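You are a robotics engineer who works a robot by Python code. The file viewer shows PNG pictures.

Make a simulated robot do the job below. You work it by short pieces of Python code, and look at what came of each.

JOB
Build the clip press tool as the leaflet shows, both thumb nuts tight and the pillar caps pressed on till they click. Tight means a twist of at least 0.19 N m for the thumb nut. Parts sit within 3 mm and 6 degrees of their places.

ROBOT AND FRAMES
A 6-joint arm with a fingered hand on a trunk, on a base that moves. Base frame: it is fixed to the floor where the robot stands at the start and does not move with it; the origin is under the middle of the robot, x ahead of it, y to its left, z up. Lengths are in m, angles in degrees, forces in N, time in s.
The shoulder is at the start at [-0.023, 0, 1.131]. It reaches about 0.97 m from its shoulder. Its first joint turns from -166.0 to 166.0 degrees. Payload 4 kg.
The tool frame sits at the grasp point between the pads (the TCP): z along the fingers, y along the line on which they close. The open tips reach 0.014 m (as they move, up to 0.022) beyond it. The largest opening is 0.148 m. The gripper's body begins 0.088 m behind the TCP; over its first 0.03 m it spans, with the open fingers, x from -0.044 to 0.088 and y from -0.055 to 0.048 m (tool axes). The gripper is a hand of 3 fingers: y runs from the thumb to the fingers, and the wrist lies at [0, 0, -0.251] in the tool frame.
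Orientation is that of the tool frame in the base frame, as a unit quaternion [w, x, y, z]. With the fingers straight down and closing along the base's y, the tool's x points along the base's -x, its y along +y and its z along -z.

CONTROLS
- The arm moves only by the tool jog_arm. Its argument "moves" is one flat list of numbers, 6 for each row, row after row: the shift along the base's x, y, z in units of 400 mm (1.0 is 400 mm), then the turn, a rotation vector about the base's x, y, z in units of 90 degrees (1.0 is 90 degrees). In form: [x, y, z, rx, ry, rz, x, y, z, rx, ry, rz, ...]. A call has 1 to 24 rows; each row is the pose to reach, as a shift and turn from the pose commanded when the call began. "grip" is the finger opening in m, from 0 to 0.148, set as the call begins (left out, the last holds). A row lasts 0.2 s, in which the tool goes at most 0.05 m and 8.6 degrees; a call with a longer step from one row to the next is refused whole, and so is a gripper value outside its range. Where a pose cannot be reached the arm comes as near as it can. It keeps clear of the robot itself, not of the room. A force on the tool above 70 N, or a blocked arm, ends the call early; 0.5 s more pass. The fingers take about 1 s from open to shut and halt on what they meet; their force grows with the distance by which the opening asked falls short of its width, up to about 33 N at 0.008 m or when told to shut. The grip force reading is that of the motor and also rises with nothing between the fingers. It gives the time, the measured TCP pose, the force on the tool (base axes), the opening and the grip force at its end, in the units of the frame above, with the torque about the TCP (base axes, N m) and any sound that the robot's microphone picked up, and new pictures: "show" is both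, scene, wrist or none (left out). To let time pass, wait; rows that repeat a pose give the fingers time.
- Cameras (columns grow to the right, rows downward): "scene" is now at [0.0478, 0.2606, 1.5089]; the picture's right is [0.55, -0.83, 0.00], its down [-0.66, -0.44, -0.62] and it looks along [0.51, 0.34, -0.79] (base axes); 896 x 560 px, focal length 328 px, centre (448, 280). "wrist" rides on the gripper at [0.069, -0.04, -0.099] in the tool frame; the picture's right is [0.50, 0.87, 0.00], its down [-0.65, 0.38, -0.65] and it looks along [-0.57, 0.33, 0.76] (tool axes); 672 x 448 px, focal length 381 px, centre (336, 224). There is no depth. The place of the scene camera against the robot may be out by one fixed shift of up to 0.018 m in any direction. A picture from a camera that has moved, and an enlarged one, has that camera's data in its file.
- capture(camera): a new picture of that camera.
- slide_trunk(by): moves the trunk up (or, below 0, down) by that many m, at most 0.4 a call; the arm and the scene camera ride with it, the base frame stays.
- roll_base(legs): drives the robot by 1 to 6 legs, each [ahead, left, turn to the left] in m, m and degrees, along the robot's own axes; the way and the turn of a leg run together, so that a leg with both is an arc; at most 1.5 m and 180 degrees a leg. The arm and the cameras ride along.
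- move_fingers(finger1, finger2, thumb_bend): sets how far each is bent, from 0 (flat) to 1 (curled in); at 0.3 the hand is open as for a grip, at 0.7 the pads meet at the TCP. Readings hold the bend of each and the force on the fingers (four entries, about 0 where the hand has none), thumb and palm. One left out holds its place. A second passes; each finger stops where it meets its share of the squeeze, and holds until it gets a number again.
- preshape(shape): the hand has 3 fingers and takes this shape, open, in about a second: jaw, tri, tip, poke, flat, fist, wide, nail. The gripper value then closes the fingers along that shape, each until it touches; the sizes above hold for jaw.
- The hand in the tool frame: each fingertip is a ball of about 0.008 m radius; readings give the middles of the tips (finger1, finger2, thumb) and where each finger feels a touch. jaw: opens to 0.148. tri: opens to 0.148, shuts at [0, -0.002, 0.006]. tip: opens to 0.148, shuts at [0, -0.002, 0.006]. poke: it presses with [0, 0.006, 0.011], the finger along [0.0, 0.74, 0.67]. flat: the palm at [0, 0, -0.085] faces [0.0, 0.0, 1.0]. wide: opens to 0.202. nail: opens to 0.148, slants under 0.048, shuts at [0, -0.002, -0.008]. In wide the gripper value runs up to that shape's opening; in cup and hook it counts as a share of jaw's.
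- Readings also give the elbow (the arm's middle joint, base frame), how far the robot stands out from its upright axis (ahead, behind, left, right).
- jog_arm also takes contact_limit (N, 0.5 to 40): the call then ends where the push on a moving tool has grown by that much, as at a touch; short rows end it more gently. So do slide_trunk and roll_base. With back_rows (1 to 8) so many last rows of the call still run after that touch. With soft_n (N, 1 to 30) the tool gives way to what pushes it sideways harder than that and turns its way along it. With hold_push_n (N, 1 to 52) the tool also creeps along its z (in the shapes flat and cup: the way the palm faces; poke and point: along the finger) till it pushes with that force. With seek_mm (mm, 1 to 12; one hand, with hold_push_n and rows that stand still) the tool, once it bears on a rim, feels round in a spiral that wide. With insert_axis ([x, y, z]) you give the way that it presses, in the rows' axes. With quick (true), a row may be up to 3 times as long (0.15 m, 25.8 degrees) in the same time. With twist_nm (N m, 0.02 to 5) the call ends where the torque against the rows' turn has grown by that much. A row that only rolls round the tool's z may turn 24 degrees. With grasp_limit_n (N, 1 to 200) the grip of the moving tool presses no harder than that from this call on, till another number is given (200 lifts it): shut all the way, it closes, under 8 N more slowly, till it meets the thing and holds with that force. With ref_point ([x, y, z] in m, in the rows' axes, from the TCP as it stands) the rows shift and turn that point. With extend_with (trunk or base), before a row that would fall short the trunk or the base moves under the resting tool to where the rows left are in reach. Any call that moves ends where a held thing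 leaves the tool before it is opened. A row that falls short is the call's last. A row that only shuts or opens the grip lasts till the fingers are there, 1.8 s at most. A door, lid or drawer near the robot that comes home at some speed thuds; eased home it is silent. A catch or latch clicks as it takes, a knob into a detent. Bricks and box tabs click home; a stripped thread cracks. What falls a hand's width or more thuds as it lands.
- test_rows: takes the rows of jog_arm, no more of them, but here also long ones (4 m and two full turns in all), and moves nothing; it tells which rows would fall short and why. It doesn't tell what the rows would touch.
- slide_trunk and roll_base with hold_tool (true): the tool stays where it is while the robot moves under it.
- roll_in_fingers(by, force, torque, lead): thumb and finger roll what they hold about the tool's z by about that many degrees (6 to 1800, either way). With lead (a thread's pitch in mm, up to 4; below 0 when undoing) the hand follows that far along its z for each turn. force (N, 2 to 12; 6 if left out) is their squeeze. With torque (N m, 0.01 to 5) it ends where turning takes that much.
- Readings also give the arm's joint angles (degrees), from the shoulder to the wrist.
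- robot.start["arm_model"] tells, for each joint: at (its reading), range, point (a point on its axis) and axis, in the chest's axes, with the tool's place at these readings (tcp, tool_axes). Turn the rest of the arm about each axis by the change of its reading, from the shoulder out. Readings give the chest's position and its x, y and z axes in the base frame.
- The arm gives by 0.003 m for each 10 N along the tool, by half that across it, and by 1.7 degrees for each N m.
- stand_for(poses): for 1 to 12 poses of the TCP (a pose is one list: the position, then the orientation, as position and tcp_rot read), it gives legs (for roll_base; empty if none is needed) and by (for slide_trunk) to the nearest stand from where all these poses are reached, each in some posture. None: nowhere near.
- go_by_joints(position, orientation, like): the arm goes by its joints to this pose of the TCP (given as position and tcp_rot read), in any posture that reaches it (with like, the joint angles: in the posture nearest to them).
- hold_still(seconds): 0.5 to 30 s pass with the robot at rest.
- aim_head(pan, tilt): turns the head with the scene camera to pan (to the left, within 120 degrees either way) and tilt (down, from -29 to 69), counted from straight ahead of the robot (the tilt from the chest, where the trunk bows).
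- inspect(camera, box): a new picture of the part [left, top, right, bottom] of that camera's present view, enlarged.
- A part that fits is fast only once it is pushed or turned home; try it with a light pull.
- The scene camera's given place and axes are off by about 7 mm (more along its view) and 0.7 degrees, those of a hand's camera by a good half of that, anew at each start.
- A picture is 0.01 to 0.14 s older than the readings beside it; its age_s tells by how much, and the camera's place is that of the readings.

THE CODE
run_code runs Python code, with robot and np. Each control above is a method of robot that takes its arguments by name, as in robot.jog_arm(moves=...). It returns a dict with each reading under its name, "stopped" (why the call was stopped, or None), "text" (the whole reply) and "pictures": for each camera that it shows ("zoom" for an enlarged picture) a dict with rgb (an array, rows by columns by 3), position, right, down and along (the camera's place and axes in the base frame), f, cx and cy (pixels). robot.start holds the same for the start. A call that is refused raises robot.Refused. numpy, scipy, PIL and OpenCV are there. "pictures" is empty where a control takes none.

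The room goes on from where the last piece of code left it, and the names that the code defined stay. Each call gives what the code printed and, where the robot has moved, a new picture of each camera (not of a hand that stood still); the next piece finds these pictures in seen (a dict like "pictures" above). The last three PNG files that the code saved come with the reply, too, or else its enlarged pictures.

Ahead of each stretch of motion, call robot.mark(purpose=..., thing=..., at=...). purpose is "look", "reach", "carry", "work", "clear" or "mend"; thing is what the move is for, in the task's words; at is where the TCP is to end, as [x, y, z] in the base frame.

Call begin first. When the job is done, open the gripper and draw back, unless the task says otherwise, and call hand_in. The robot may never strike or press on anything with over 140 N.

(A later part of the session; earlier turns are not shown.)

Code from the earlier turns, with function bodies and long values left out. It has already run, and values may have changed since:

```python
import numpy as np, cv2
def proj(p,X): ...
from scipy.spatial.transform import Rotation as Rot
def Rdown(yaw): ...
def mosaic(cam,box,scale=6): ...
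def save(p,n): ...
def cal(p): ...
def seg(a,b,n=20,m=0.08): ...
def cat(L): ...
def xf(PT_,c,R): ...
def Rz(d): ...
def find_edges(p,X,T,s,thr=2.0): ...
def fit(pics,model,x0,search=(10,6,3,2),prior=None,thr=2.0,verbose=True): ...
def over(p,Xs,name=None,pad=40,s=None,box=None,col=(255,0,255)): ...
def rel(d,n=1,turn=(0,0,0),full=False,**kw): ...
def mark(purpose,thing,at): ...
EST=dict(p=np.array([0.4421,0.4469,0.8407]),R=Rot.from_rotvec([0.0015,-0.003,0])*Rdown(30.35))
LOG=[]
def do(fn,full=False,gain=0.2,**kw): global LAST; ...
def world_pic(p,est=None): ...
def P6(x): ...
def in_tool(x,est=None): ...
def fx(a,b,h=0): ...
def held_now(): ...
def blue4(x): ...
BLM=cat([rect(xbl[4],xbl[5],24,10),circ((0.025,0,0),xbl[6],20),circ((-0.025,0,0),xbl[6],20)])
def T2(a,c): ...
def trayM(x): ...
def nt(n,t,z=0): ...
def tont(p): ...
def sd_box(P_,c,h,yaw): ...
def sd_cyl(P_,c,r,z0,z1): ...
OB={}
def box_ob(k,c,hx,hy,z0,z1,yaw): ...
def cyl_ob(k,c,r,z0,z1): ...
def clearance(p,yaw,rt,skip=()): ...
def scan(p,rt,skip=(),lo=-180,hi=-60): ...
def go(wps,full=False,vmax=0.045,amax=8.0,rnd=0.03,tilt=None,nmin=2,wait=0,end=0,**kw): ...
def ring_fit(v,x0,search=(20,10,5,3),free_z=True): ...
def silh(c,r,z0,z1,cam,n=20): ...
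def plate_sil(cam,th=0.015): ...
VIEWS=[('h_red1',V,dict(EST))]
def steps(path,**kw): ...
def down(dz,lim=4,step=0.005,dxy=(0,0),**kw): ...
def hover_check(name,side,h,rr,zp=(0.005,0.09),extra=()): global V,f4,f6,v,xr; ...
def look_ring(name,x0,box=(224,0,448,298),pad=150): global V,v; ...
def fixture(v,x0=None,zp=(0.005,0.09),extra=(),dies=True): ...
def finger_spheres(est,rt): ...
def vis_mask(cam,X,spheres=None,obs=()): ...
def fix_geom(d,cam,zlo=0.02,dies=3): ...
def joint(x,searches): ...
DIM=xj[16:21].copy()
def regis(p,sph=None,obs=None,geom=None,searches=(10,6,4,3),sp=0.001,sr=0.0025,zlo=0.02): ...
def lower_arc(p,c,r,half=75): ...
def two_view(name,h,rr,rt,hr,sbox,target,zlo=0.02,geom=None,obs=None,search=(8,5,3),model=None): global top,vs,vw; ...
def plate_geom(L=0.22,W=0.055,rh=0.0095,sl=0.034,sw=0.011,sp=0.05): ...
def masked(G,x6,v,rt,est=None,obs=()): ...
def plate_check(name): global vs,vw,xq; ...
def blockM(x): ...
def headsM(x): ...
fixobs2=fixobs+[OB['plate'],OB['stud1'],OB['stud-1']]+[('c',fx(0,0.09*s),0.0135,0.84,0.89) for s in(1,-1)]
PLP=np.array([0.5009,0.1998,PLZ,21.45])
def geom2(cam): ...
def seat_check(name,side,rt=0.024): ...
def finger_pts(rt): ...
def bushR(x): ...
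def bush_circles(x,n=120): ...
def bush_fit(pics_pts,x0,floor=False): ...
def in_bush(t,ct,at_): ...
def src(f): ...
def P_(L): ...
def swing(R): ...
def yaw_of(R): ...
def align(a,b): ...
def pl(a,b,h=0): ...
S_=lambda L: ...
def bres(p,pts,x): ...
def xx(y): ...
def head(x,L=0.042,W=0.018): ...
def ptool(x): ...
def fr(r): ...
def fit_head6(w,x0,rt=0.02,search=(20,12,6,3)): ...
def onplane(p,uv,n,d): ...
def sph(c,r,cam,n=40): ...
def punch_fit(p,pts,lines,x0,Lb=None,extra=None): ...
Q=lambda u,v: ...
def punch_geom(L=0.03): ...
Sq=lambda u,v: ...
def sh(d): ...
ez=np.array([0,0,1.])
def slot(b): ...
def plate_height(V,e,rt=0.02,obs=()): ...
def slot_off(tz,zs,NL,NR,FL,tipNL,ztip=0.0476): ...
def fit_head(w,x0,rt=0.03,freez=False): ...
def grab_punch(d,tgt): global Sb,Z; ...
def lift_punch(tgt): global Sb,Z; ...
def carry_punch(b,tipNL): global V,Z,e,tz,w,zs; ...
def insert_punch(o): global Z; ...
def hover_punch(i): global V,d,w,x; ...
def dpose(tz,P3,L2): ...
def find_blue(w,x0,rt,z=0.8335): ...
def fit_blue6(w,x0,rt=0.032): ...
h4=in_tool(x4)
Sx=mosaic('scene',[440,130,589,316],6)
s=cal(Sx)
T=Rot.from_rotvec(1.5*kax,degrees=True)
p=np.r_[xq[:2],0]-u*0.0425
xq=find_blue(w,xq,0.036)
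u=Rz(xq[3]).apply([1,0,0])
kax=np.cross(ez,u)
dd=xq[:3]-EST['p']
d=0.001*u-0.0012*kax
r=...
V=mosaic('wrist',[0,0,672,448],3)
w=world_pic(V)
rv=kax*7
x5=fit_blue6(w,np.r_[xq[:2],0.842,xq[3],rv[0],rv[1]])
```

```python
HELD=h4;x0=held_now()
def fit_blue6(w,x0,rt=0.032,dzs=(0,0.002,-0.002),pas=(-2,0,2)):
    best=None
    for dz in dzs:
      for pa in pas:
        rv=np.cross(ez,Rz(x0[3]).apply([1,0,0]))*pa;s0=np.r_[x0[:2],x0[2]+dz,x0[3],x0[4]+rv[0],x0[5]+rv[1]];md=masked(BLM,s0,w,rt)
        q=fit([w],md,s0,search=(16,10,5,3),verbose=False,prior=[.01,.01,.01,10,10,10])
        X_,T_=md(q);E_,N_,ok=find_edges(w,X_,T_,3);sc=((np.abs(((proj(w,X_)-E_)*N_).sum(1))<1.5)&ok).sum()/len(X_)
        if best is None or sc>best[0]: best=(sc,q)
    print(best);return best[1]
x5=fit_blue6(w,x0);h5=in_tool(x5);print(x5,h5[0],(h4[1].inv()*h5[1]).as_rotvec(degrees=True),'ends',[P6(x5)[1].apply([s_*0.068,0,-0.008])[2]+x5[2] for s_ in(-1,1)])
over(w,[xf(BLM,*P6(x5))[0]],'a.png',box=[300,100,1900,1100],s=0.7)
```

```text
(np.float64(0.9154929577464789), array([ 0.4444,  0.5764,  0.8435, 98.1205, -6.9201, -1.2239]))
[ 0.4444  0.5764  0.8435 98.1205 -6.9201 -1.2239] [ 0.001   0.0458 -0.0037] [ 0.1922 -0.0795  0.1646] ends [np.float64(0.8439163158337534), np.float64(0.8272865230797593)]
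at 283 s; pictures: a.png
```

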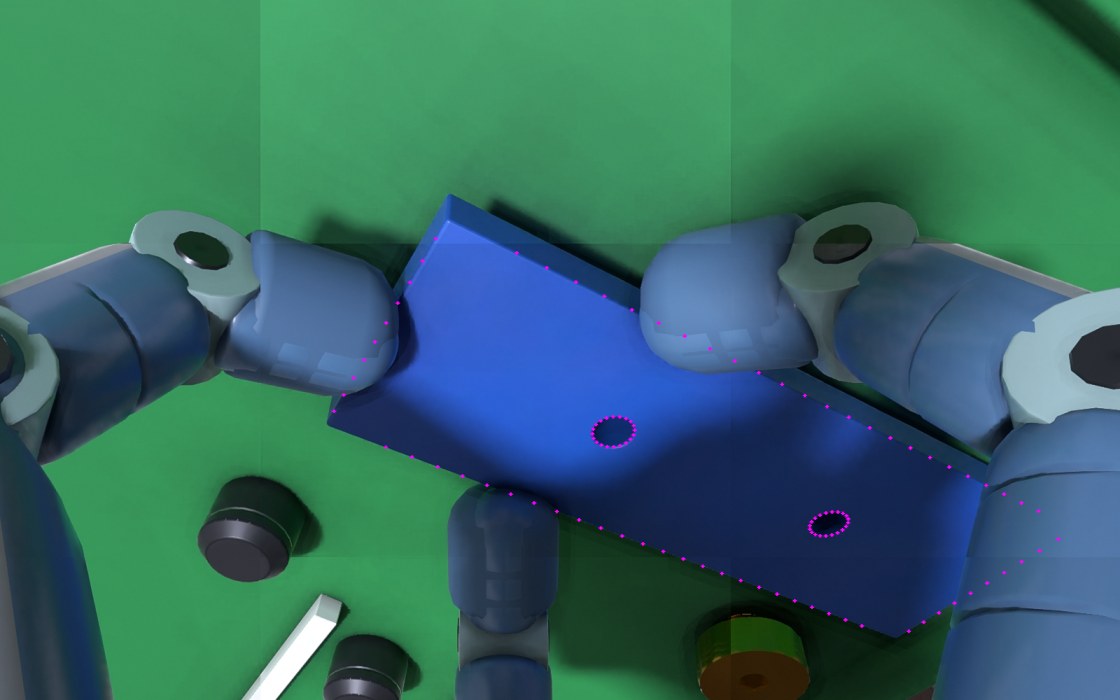

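```python
HELD=h5
yw=16.0;u2=Rz(yw+90).apply([1,0,0]);k2=np.cross(ez,u2);T=Rot.from_rotvec(5.8*k2,degrees=True)
z=EST['p'][2]
r=go([(nt(0.522,0.41,z),9.5),(nt(0.552,0.3065,z),yw)],tilt=T,vmax=0.028,rnd=0.04);fr(r)
V=mosaic('wrist',[0,0,672,448],3);w=world_pic(V);VIEWS.append(('bluerim',V,dict(EST)))
x6=fit_blue6(w,held_now());h6=in_tool(x6);print(x6,h6[0],(h5[1].inv()*h6[1]).as_rotvec(degrees=True))
ends=[P6(x6)[1].apply([s_*0.068,0,-0.008])+x6[:3] for s_ in(-1,1)];print([(tont(q),q[2]) for q in ends])
over(w,[xf(BLM,*P6(x6))[0],seg(nt(0.44,0.3045,0.8375),nt(0.70,0.3045,0.8375),53,0)[0]],'a.png',box=[100,0,1900,1100],s=0.65)
Sx=mosaic('scene',[430,150,579,243],6);save(Sx,'b.png')
```

```text
t 284.9 p [0.5087 0.3749 0.843 ] yaw 16.00 zax [ 0.0283 -0.1009] F [0.5, -0.4, -2.2] T [-0.12, -0.01, -0.01] w 0.0452 g 15.3 stop None
    {'touch': [[0.0223, 0.0168, 0.0002], [-0.0216, 0.0167, 0.0028], [-0.0003, -0.0223, -0.0026]]}
    meas-est mm [ 1.  -0.4 -1.5] deg [-0.22 -0.03 -0.  ]
   F [0.5, -0.4, -2.2] ff [15.6, 16.1, 0.0, 0.1, 3.8, 0.0] bend [0.61, 0.6, 0.53] tips [[0.0283, 0.0151, -0.0058], [-0.0268, 0.0147, -0.0066], [0.0007, -0.0279, -0.008]] touch [[0.0223, 0.0168, 0.0002], [-0.0216, 0.0167, 0.0028], [-0.0003, -0.0223, -0.0026]] g 15.3 p [0.5087, 0.3749, 0.843]
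(np.float64(0.8552631578947368), array([  0.4945,   0.4195,   0.8432, 105.9947,  -6.8835,  -1.6648]))
[  0.4945   0.4195   0.8432 105.9947  -6.8835  -1.6648] [ 0.0008  0.0461 -0.0037] [ 0.5512 -0.0135 -0.2688]
[(array([0.5547, 0.2843]), np.float64(0.8435987833488239)), (array([0.5346, 0.4177]), np.float64(0.8268460875830744))]
at 285 s; pictures: scene, wrist, a.png, b.png
```

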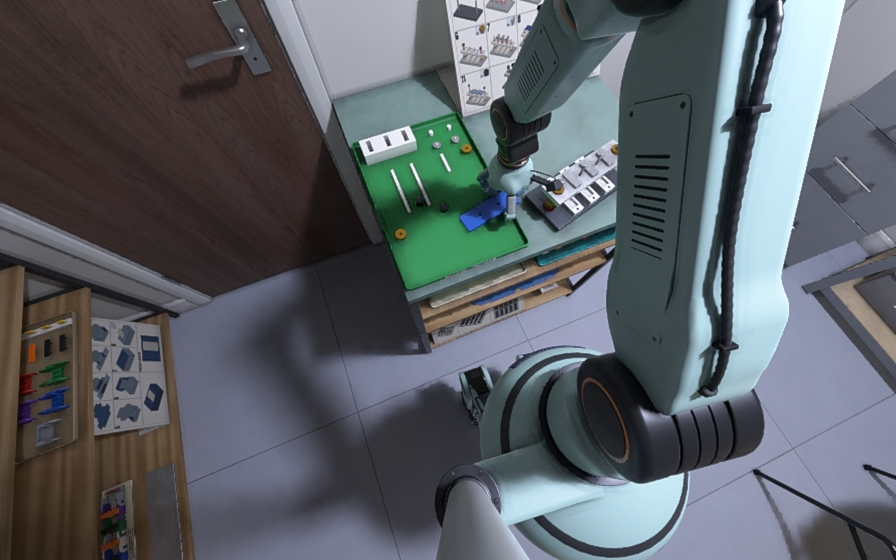

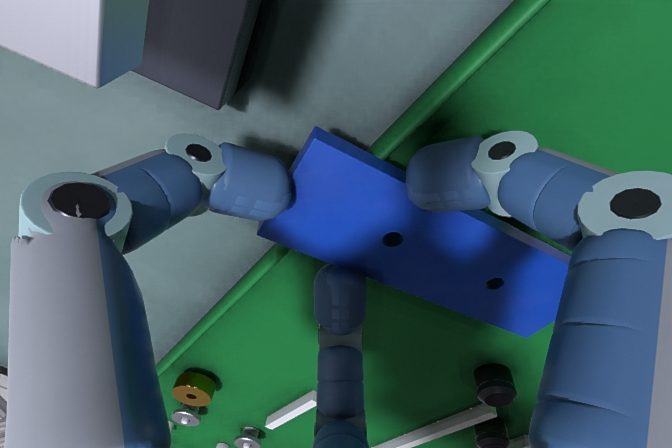

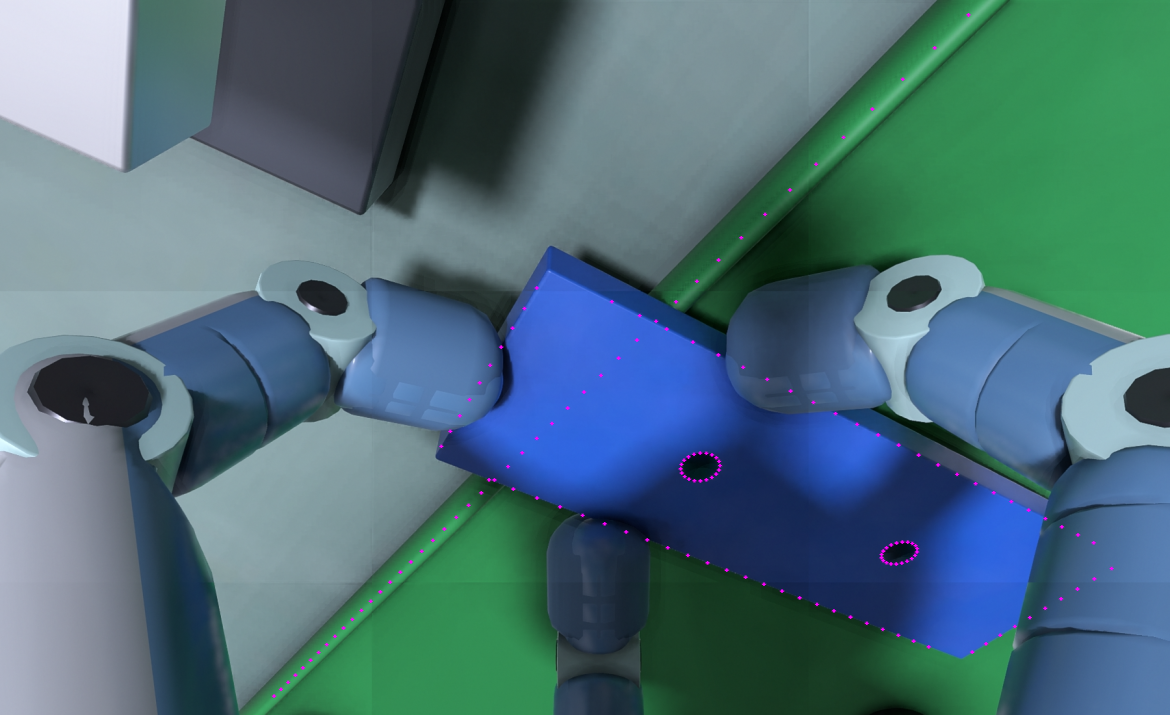

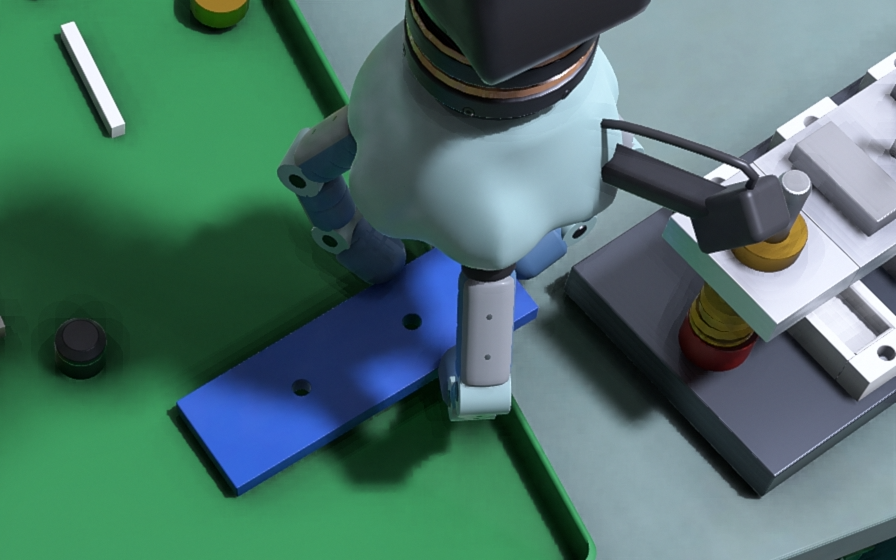

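```python
r=down(0.0065,lim=3,step=0.002);fr(r)
V=mosaic('wrist',[0,0,672,448],3);w=world_pic(V)
x7=fit_blue6(w,held_now());print(x7,[(P6(x7)[1].apply([s_*0.068,0,-0.008])+x7[:3])[2] for s_ in(-1,1)])
over(w,[xf(BLM,*P6(x7))[0]],'a.png',box=[100,0,1900,1100],s=0.5)
```

```text
t 285.9 p [0.5087 0.3748 0.8428] yaw 16.00 zax [ 0.0303 -0.1006] F [-0.2, 0.5, -2.5] T [-0.11, -0.02, -0.02] w 0.0446 g 15.1 stop stopped in row 3: the force on the tool changed by as much as was asked; the commanded pose now lies on the row's line, as far along as the tool got
    {'touch': [[0.0228, 0.0166, 0.0011], [-0.0218, 0.0173, 0.0029], [0.0005, -0.0221, -0.0026]]}
    tips [[0.0283, 0.0151, -0.0058], [-0.0268, 0.0147, -0.0066], [0.0001, -0.0278, -0.0077]] ff [17.0, 17.1, 0.1, 0.1, 2.0, 0.0] bend [0.61, 0.61, 0.53] J [2.1, 32.4, 0.0, 117.3, -14.7, 21.8, -94.3]
    went 1.4 of 6.5 mm
   F [-0.2, 0.5, -2.5] ff [17.0, 17.1, 0.1, 0.1, 2.0, 0.0] bend [0.61, 0.61, 0.53] tips [[0.0283, 0.0151, -0.0058], [-0.0268, 0.0147, -0.0066], [0.0001, -0.0278, -0.0077]] touch [[0.0228, 0.0166, 0.0011], [-0.0218, 0.0173, 0.0029], [0.0005, -0.0221, -0.0026]] g 15.1 p [0.5087, 0.3748, 0.8428]
(np.float64(0.8823529411764706), array([  0.4944,   0.4195,   0.842 , 106.1108,  -6.8227,  -1.4875]))
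[  0.4944   0.4195   0.842  106.1108  -6.8227  -1.4875] [np.float64(0.8423240923199096), np.float64(0.8258266791662144)]
at 286 s; pictures: scene, wrist, a.png
```

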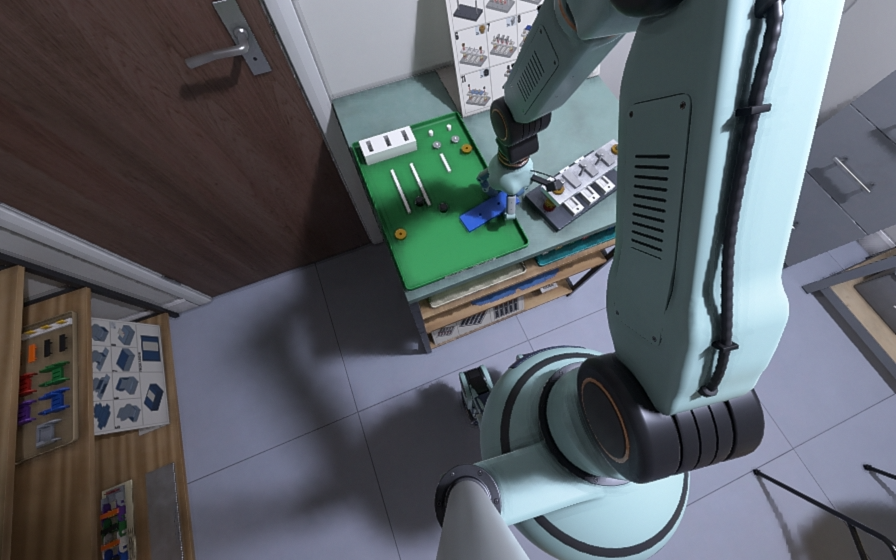

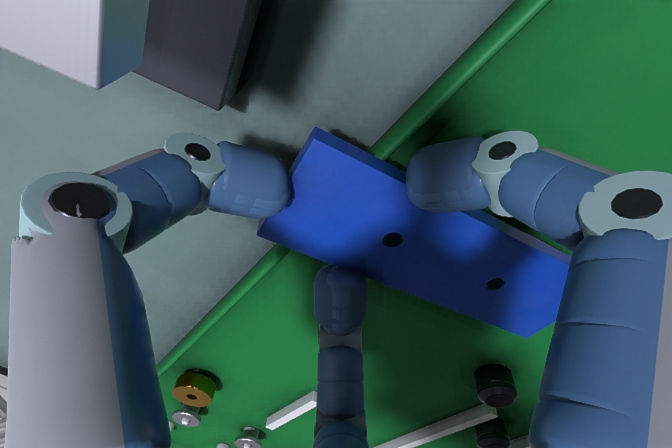

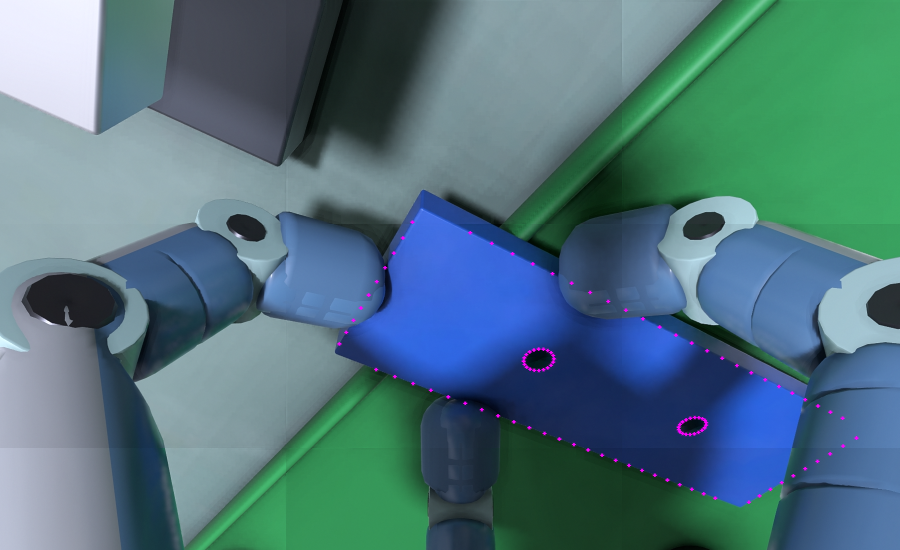

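```python
r=rel([0,0,-0.0022],n=2);fr(r)
m=[]
for dz in(0.001,0.003): m+=[0,0,dz/0.4,0,0,0]
r=do(robot.jog_arm,True,moves=m,grip=0.058)
u=Rz(106).apply([1,0,0]);kax=np.cross(ez,u);T=Rot.from_rotvec(6.0*kax,degrees=True)
ywb=106-180
pc=np.array([0.4944,0.4195,0.8405])
Rb=T*Rdown(ywb);p=pc-Rb.apply([0.004,-0.0101,0.001])
mark('mend','blue clamp plate, grip across its middle',p)
r=go([(EST['p']+[0,0,0.03]+0.005*u,12),(p+T.apply([0,0,0.04]),ywb)],tilt=T,grip=0.09,rnd=0.015)
r=robot.preshape(shape='jaw');fr(r)
V=mosaic('wrist',[0,0,672,448],3);w=world_pic(V);VIEWS.append(('blueprop',V,dict(EST)))
rv=kax*6
x8=fit_blue6(w,np.r_[pc,106,rv[0],rv[1]],rt=0.08);print(x8,in_tool(x8)[0],[(P6(x8)[1].apply([s_*0.068,0,-0.008])+x8[:3])[2] for s_ in(-1,1)])
over(w,[xf(BLM,*P6(x8))[0]],'a.png',box=[100,0,1900,1100],s=0.6)
```

```text
t 286.5 p [0.5087 0.3748 0.8425] yaw 16.00 zax [ 0.0283 -0.1009] F [-0.7, 0.1, 2.6] T [-0.03, 0.08, 0.0] w 0.045 g 15.0 stop None
    {'touch': [[0.0217, 0.0172, 0.0008], [-0.0217, 0.0172, 0.0006], [0.0001, -0.0215, -0.0035]]}
    meas-est mm [ 0.8 -0.4  1.9] deg [-0.17 -0.02 -0.  ]
   F [-0.7, 0.1, 2.6] ff [18.6, 17.8, 0.0, 0.1, 2.7, 0.0] bend [0.61, 0.61, 0.53] tips [[0.0276, 0.0149, -0.0067], [-0.0268, 0.0147, -0.0066], [0.0001, -0.0278, -0.0077]] touch [[0.0217, 0.0172, 0.0008], [-0.0217, 0.0172, 0.0006], [0.0001, -0.0215, -0.0035]] g 15.0 p [0.5087, 0.3748, 0.8425]
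t 287.4 p [0.5087 0.3748 0.8433] yaw 16.00 zax [ 0.0297 -0.0967] F [0.0, 0.0, 0.2] T [0.0, 0.01, -0.04] w 0.058 g 0.0 stop None
    tips [[0.0339, 0.0204, 0.0019], [-0.034, 0.0202, 0.0018], [0.0003, -0.0363, -0.0028]] ff [0.0, 0.1, 0.2, 0.0, 0.0, 0.1] bend [0.54, 0.54, 0.42] J [2.2, 32.3, 0.0, 117.2, -14.1, 21.9, -95.0]
    meas-est mm [ 0.6 -0.3 -0.7] deg [ 0.1  -0.1   0.01]
t 290.6 p [0.5043 0.4215 0.8812] yaw -74.29 zax [ 0.0287 -0.1044] F [0.0, -0.4, 0.4] T [-0.02, 0.02, -0.01] w 0.0903 g 0.2 stop None
    meas-est mm [ 0.3 -1.1 -0.5] deg [-0.22 -0.02 -0.29]
   F [-0.1, 0.8, 0.8] ff [0.0, 0.1, 0.0, 0.0, 0.1, 0.0] bend [0.31, 0.3, 0.32] tips [[0.0697, 0.0417, 0.0058], [-0.0698, 0.0409, 0.0055], [0.0004, -0.0821, 0.0065]] touch None g 0.0 p [0.5043, 0.4215, 0.8813]
(np.float64(0.8518518518518519), array([  0.496 ,   0.4204,   0.8419, 106.191 ,  -6.9058,  -0.6376]))
[  0.496    0.4204   0.8419 106.191   -6.9058  -0.6376] [ 0.0045 -0.0083  0.0394] [np.float64(0.8420290363284214), np.float64(0.8259045727589789)]
at 291 s; pictures: scene, wrist, a.png
```

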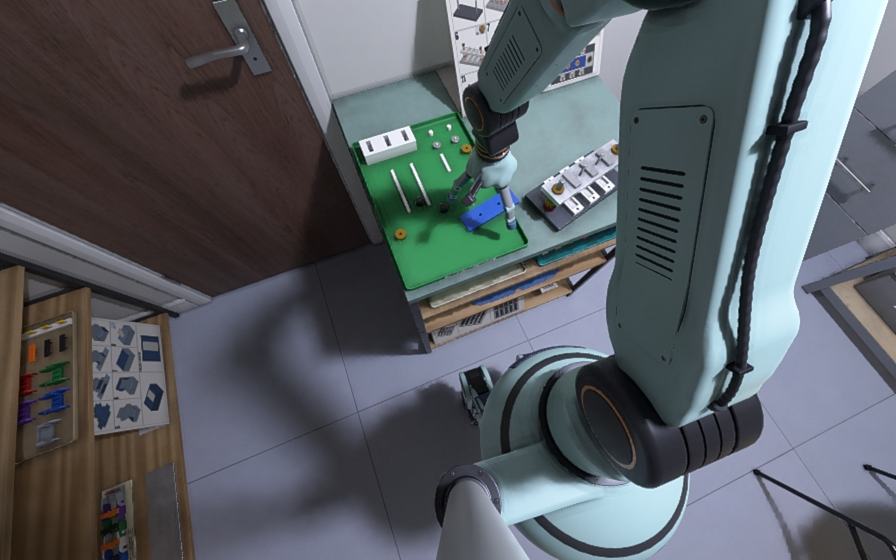

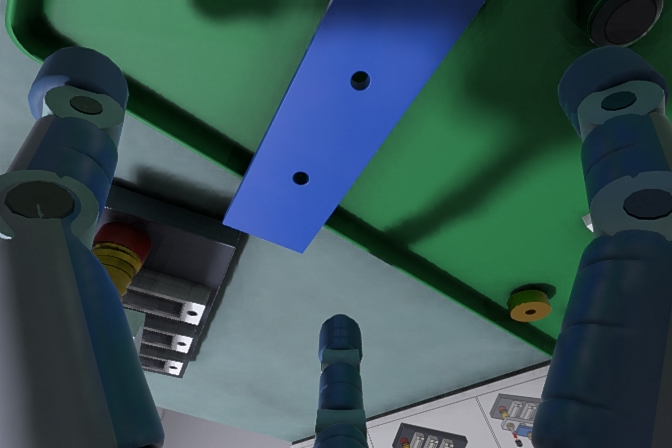

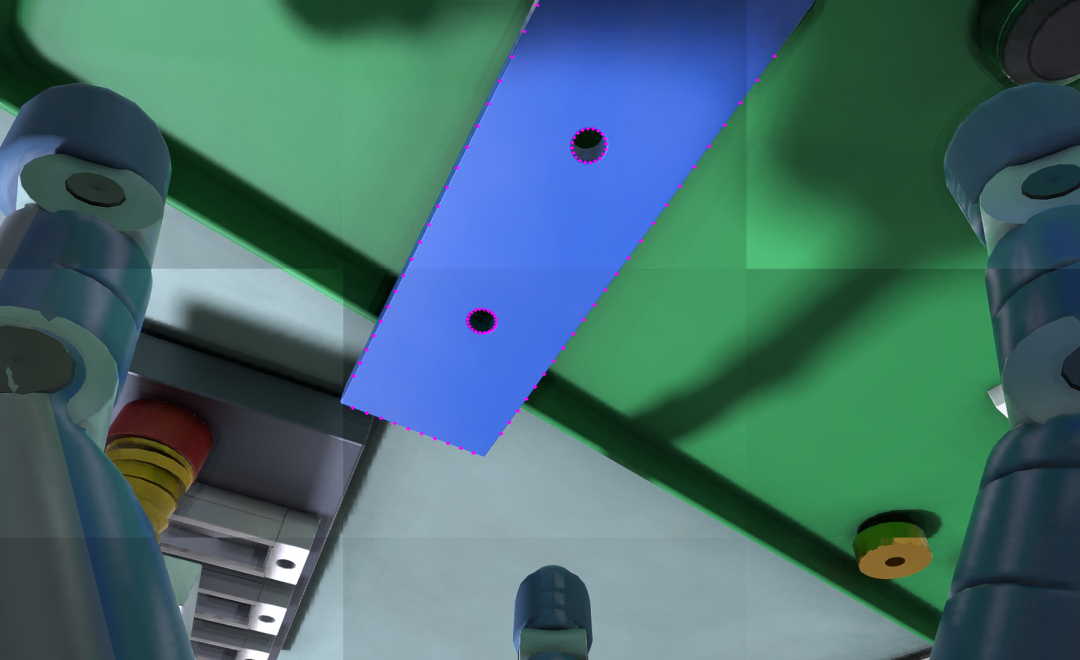

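```python
for i,l in enumerate(LOG):
    if l[3][2]<-2.3: print(i,np.round(l[0],3),l[3])
print([v[0] for v in VIEWS])
nm=[v for v in VIEWS if 'pl' in v[0].lower()]
for v in nm[:8]: print(v[0],v[2]['p'])
k=[v for v in nm if v[2]['p'][2]>0.9]
save(k[0][1]['rgb'][::2,::2] if k else V['rgb'][::4,::4],'a.png')
```

```text
49 [0.66  0.55  0.858] [-0.3, 0.6, -3.9]
50 [0.519 0.202 0.954] [0.9, -0.2, -4.2]
51 [0.519 0.203 0.906] [-0.5, -0.9, -3.3]
106 [0.452 0.531 0.844] [0.1, -0.6, -4.2]
['h_red1', 'on_red1', 'dn_red1', 'red2', 'red2g', 'h_red2', 'dn_red2', 'spr1', 'spr1g', 'h_spr1', 'spr2', 'spr2all', 'spr2g', 'h_spr2', 'plate', 'plate_g', 'plate_h', 'plate_low', 'plate_set', 'plate_rel', 'bush1', 'bush1all', 'bush1g', 'h_bush1', 'bush1_rel', 'bush2', 'bush2all', 'bush2d', 'bush2low', 'bush2s', 'b2close', 'b2lift', 'b2hover', 'b2on', 'b2rel', 'p0hover', 'p0grip', 'p0grip2', 'p0lift', 'p0hover2', 'p0grip3', 'p0grip4', 'p0up', 'nail34', 'p0hover3', 'p0grip5', 'p0lift2', 'p0slot', 'p1hover', 'pslot', 'p2hover', 'pslot', 'bluehover', 'bluedown', 'bluegrip', 'bluelift', 'bluehover2', 'bluegrip2', 'bluelift2', 'bluehover3', 'bluegrip3', 'bluelift3', 'bluelift4', 'bluehover4', 'blueend', 'bluerim', 'blueprop']
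plate [0.6574 0.5509 0.89  ]
plate_g [0.6596 0.5504 0.8582]
plate_h [0.5186 0.2024 0.9539]
plate_low [0.5191 0.2032 0.9059]
plate_set [0.5194 0.2035 0.8999]
plate_rel [0.5193 0.2035 0.8999]
at 291 s; pictures: a.png
```

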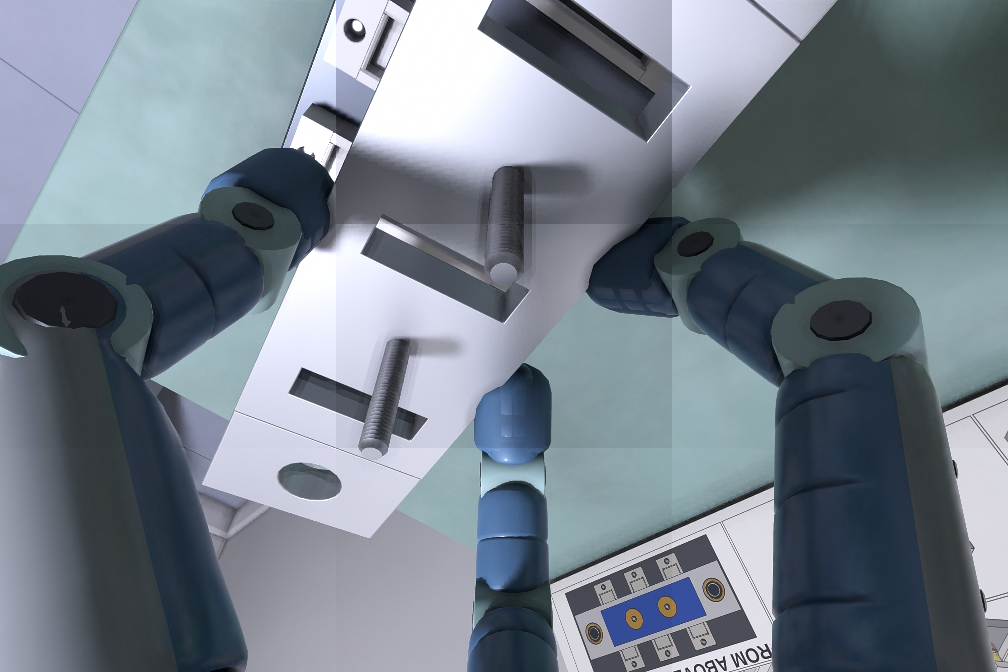

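```python
T=Rot.from_rotvec([x8[4],x8[5],0],degrees=True);ywb=x8[3]-180;Rb=T*Rdown(ywb)
pg=x8[:3]-Rb.apply([0.0012,-0.0066,0.003]);zt=Rb.apply([0,0,1.])
r=go([(pg-zt*0.018,ywb)],tilt=T,grip=0.08,wait=1,grasp_limit_n=16)
r=robot.move_fingers(thumb_bend=0.545);fr(r)
r=rel(zt*0.0195,n=5,contact_limit=3,full=True);fr(r)
if r['stopped']:
    s_=(np.array(r['position'])-pg)@zt;EST['p']=pg+zt*s_;EST['R']=Rb;print('stop at',s_)
V=mosaic('wrist',[0,0,672,448],3);w=world_pic(V);VIEWS.append(('bluedown5',V,dict(EST)))
x9=fit_blue6(w,x8,rt=0.043);print(x9,in_tool(x9)[0])
over(w,[xf(BLM,*P6(x9))[0]],'a.png',box=[100,0,1900,1100],s=0.6)
```

```text
t 293.8 p [0.5033 0.4229 0.8641] yaw -73.72 zax [ 0.0116 -0.1209] F [0.4, 0.4, -0.2] T [0.0, -0.02, 0.01] w 0.0798 g 0.1 stop None
    meas-est mm [ 0.9 -0.7  1.4] deg [-0.04 -0.02  0.09]
   F [-0.2, 0.5, -1.2] ff [0.0, 0.0, 0.0, 0.0, 0.0, 0.0] bend [0.48, 0.48, 0.54] tips [[0.0407, 0.0235, 0.0051], [-0.0426, 0.0237, 0.0061], [0.0002, -0.0381, 0.0062]] touch None g 0.1 p [0.5031, 0.4229, 0.8641]
t 296.5 p [0.5012 0.4211 0.8443] yaw -73.79 zax [ 0.0127 -0.1194] F [-0.1, -0.1, 0.6] T [0.03, 0.0, 0.01] w 0.0595 g 0.0 stop stopped in row 5: the force on the tool changed by as much as was asked; the commanded pose now lies on the row's line, as far along as the tool got
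    {'touch': [[0.044, 0.0203, 0.014], None, None]}
    tips [[0.0407, 0.0235, 0.0051], [-0.0426, 0.0237, 0.0061], [0.0002, -0.0381, 0.0062]] ff [0.9, 0.0, 0.0, 0.0, 0.0, 0.0] bend [0.49, 0.48, 0.54] J [-4.6, 32.2, 0.0, 117.4, -18.5, 24.1, 5.4]
   F [-0.1, -0.1, 0.6] ff [0.9, 0.0, 0.0, 0.0, 0.0, 0.0] bend [0.49, 0.48, 0.54] tips [[0.0407, 0.0235, 0.0051], [-0.0426, 0.0237, 0.0061], [0.0002, -0.0381, 0.0062]] touch [[0.044, 0.0203, 0.014], None, None] g 0.0 p [0.5012, 0.4211, 0.8443]
stop at 0.0005988900567453886
(np.float64(0.8484848484848485), array([  0.4966,   0.4203,   0.8424, 106.2221,  -6.9616,  -0.2807]))
[  0.4966   0.4203   0.8424 106.2221  -6.9616  -0.2807] [ 0.0009 -0.006   0.002 ]
at 296 s; pictures: scene, wrist, a.png
```

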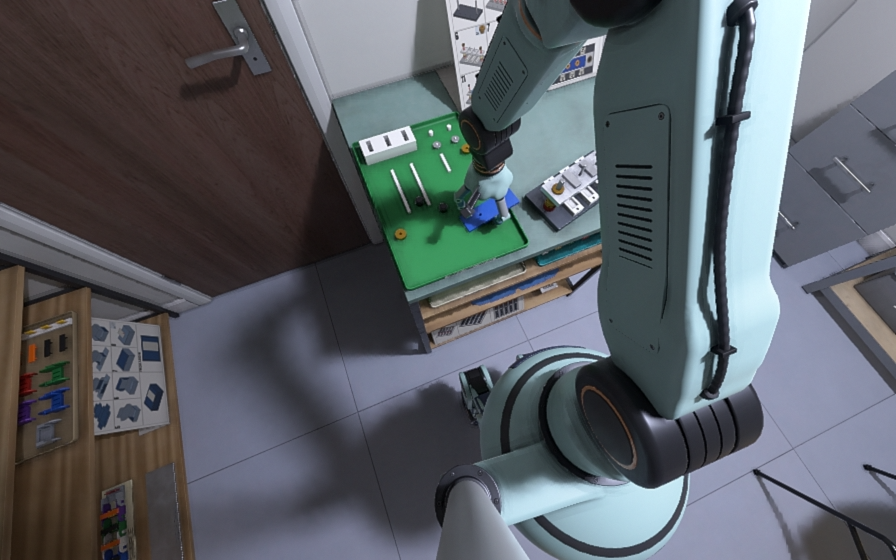

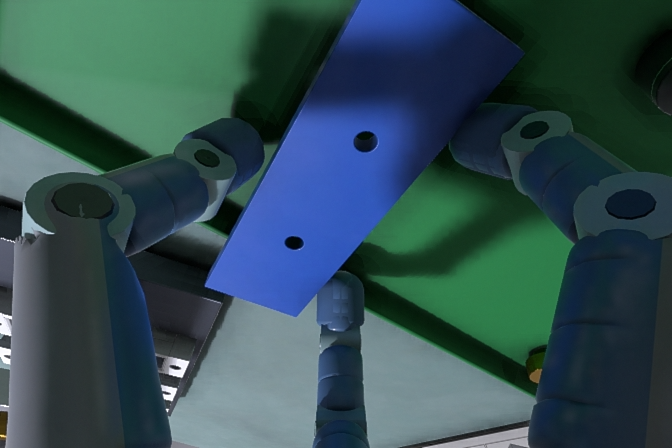

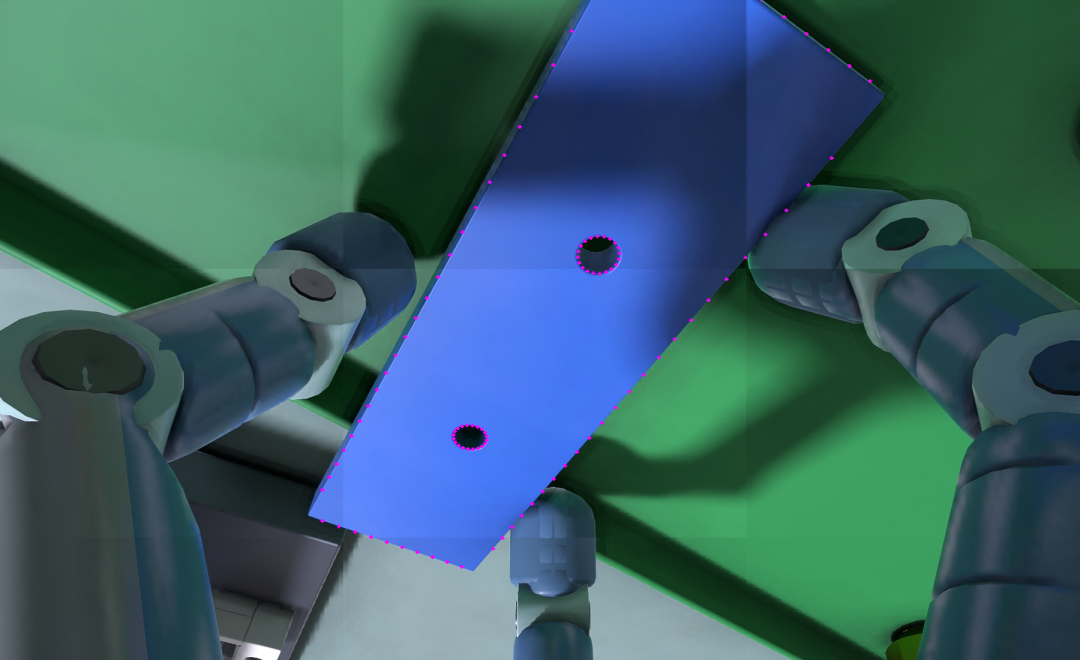

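```python
m=[]
for f in(0,0.3,0.7,1,1,1,1,1): m+=list(zt*0.0015*f/0.4)+[0,0,0]
r=do(robot.jog_arm,True,moves=[float(v) for v in m],grip=0.0,grasp_limit_n=16);fr(r)
ff=r['finger forces']
if min(ff[0],ff[1])>4 and ff[4]>8:
    mark('carry','blue clamp plate over the studs',np.r_[slot(0)[:2],0.921])
    r=rel([0,0,0.02],n=4);fr(r)
V=mosaic('wrist',[0,0,672,448],3);w=world_pic(V);VIEWS.append(('bluelift5',V,dict(EST)))
HELD=in_tool(x9,VIEWS[-2][2])
x10=fit_blue6(w,held_now(),rt=0.036);h10=in_tool(x10);print(x10,h10[0],h10[1].as_rotvec(degrees=True))
over(w,[xf(BLM,*P6(x10))[0]],'a.png',box=[100,0,1900,1100],s=0.6)
```

```text
t 298.8 p [0.5026 0.4219 0.8428] yaw -73.72 zax [ 0.0088 -0.1213] F [0.5, 0.8, 1.0] T [-0.04, 0.11, -0.02] w 0.0521 g 15.6 stop None
    {'mean force': [0.86, 0.48, 0.31], 'touch': [[0.0227, 0.014, 0.0031], [-0.0234, 0.0148, 0.0037], [-0.0005, -0.0307, 0.0053]]}
    tips [[0.0222, 0.0201, 0.0032], [-0.0229, 0.0205, 0.0033], [0.0001, -0.0342, 0.0054]] ff [10.0, 9.3, 0.0, 0.0, 18.1, 0.1] bend [0.6, 0.59, 0.56] J [-4.7, 32.5, 0.0, 117.2, -18.7, 24.3, 5.6]
    meas-est mm [-0.1  0.7  0. ] deg [-0.06  0.14  0.08]
   F [0.5, 0.8, 1.0] ff [10.0, 9.3, 0.0, 0.0, 18.1, 0.1] bend [0.6, 0.59, 0.56] tips [[0.0222, 0.0201, 0.0032], [-0.0229, 0.0205, 0.0033], [0.0001, -0.0342, 0.0054]] touch [[0.0227, 0.014, 0.0031], [-0.0234, 0.0148, 0.0037], [-0.0005, -0.0307, 0.0053]] g 15.6 p [0.5026, 0.4219, 0.8428]
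t 299.9 p [0.5017 0.4208 0.8627] yaw -73.79 zax [ 0.0143 -0.1206] F [-0.1, 0.1, -3.4] T [0.02, -0.05, -0.02] w 0.0507 g 15.4 stop None
    {'touch': [[0.021, 0.0137, 0.0031], [-0.0219, 0.0135, 0.0039], [0.0004, -0.0302, 0.0054]]}
    meas-est mm [-0.9 -0.5 -0.1] deg [-0.01 -0.21  0.02]
   F [-0.1, 0.1, -3.4] ff [8.8, 8.0, 0.0, 0.0, 16.7, 0.1] bend [0.6, 0.59, 0.56] tips [[0.0209, 0.0196, 0.0031], [-0.0219, 0.0195, 0.0036], [-0.0001, -0.0347, 0.0058]] touch [[0.021, 0.0137, 0.0031], [-0.0219, 0.0135, 0.0039], [0.0004, -0.0302, 0.0054]] g 15.4 p [0.5017, 0.4208, 0.8627]
(np.float64(0.8681318681318682), array([  0.4949,   0.4194,   0.8613, 106.3471,  -6.243 ,  -2.614 ]))
[  0.4949   0.4194   0.8613 106.3471  -6.243   -2.614 ] [ 0.0005 -0.008   0.0017] [177.8931  -0.0206  -0.1351]
at 300 s; pictures: scene, wrist, a.png
```

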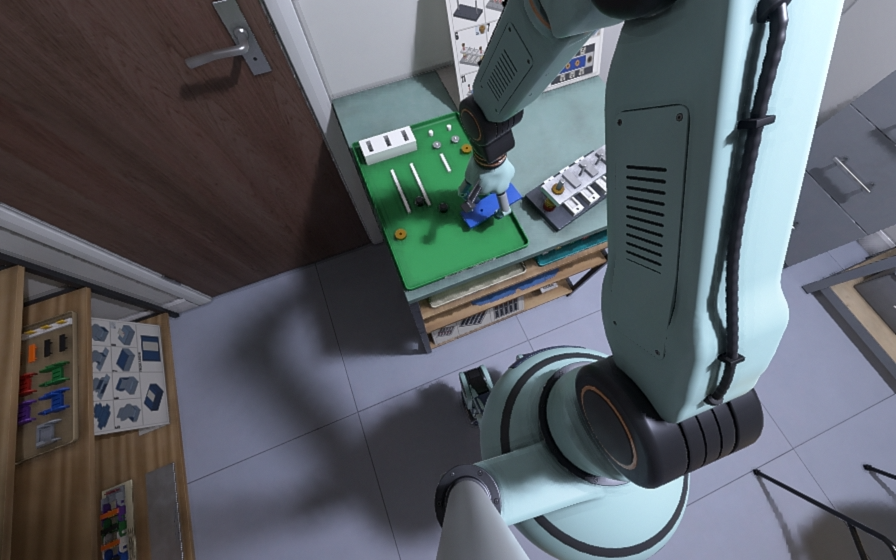

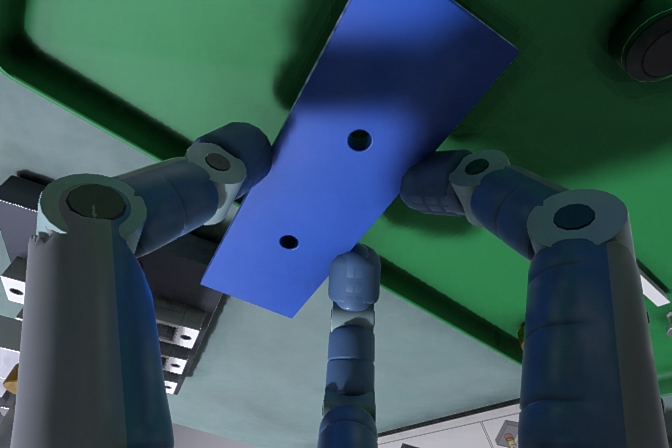

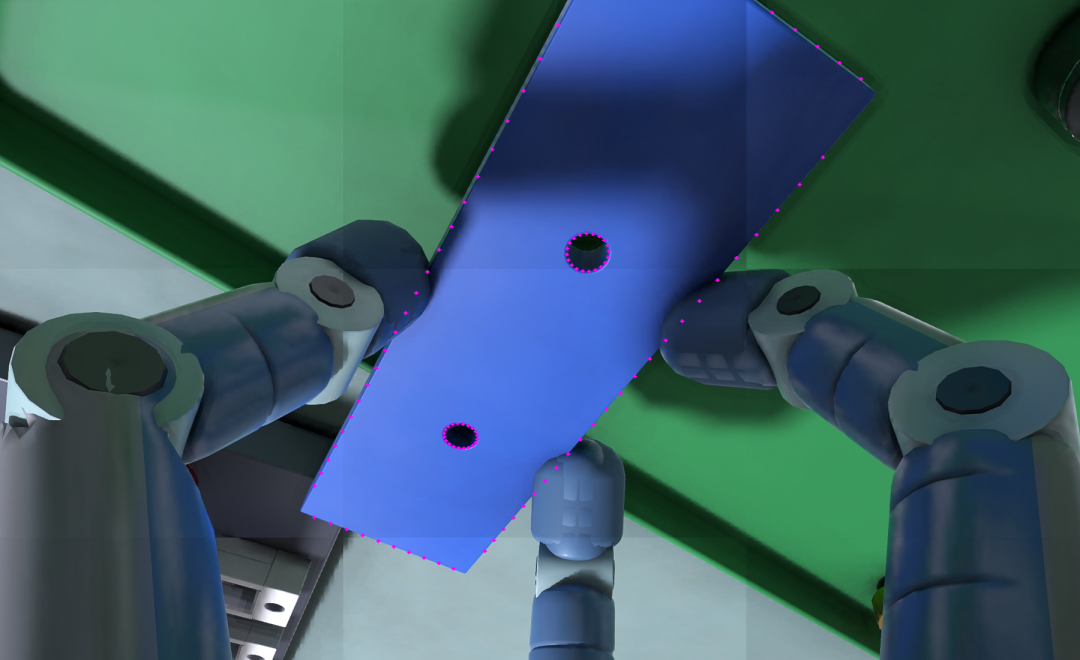

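```python
HELD=h10
Rt=Rz(111.45)*h10[1].inv();c=np.r_[PLP[:2],0.949];pt=c-Rt.apply(h10[0]);ywt=yaw_of(Rt);T=swing(Rt);print(pt,ywt,T.as_rotvec(degrees=True))
r=go([(np.r_[EST['p'][:2]+[0,-0.005],0.975],ywb),(np.r_[pt[:2],0.975],ywt),(pt,ywt)],tilt=T,vmax=0.036,rnd=0.035);fr(r)
V=mosaic('wrist',[0,0,672,448],3);e=dict(EST);w=world_pic(V);VIEWS.append(('blueover',V,e))
x11=fit_blue6(w,held_now(),rt=0.036);h11=in_tool(x11);print(x11,h11[0],(h10[1].inv()*h11[1]).as_rotvec(degrees=True))
bob=('b',x11[:3]-[0,0,0.004],np.array([0.069,0.023,0.005]),x11[3])
PUO=[('b',slot(b)+[0,0,0.004],np.array([0.021,0.009,0.004]),21.45) for b in(-0.05,0,0.05)]
BUO=[('c',fx(0,b),0.013,0.9025,0.9105) for b in(-0.09,0.09)]
fixobs3=fixobs2+PUO+BUO
vw=regis(w,finger_spheres(e,0.036),fixobs3+[bob],geom=geom2(w['position']),searches=(12,6,4,3))
over(vw,[vw['X']],'a.png',box=[100,0,1900,1100],s=0.6)
Sx=mosaic('scene',[520,110,669,203],6);s=cal(Sx)
vs=regis(s,finger_spheres(e,0.036),fixobs3+[bob,('c',e['p'],0.09,e['p'][2]+0.085,1.2)],sp=0.0005,sr=0.001,geom=geom2(s['position']))
over(vs,[vs['X'],xf(BLM,*P6(x11))[0]],'b.png',box=[0,0,896,560],s=1.3)
```

```text
[0.5086 0.2023 0.9504] -68.56323821610442 [-0.8512  1.9292  0.    ]
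t 302.7 p [0.5086 0.2026 0.9496] yaw -68.24 zax [-0.0345 -0.0153] F [0.0, 0.8, -3.6] T [0.02, -0.03, 0.0] w 0.0498 g 16.0 stop None
    {'touch': [[0.02, 0.0144, 0.0042], [-0.0214, 0.0142, 0.0031], [-0.0007, -0.0307, 0.006]]}
    meas-est mm [ 0.   0.3 -0.8] deg [-0.01  0.05  0.32]
   F [0.0, 0.8, -3.6] ff [8.8, 7.8, 0.0, 0.0, 16.5, 0.1] bend [0.6, 0.6, 0.56] tips [[0.0199, 0.0202, 0.003], [-0.0224, 0.0189, 0.0032], [-0.0001, -0.0347, 0.0058]] touch [[0.02, 0.0144, 0.0042], [-0.0214, 0.0142, 0.0031], [-0.0007, -0.0307, 0.006]] g 16.0 p [0.5086, 0.2026, 0.9496]
(np.float64(0.8241758241758241), array([  0.5011,   0.1996,   0.9485, 111.4498,  -0.5683,  -0.875 ]))
[  0.5011   0.1996   0.9485 111.4498  -0.5683  -0.875 ] [ 0.0002 -0.0079  0.0021] [-0.6066  0.8489 -0.0002]
  regis n 103 med 0.61 shift mm [-0.4  0.   1. ] rot mrad [-0.9  0.2 -2.2]
  regis n 288 med 0.56 shift mm [-0.1  0.1 -0.1] rot mrad [-0.8  0.1 -0.2]
at 303 s; pictures: scene, wrist, a.png, b.png
```

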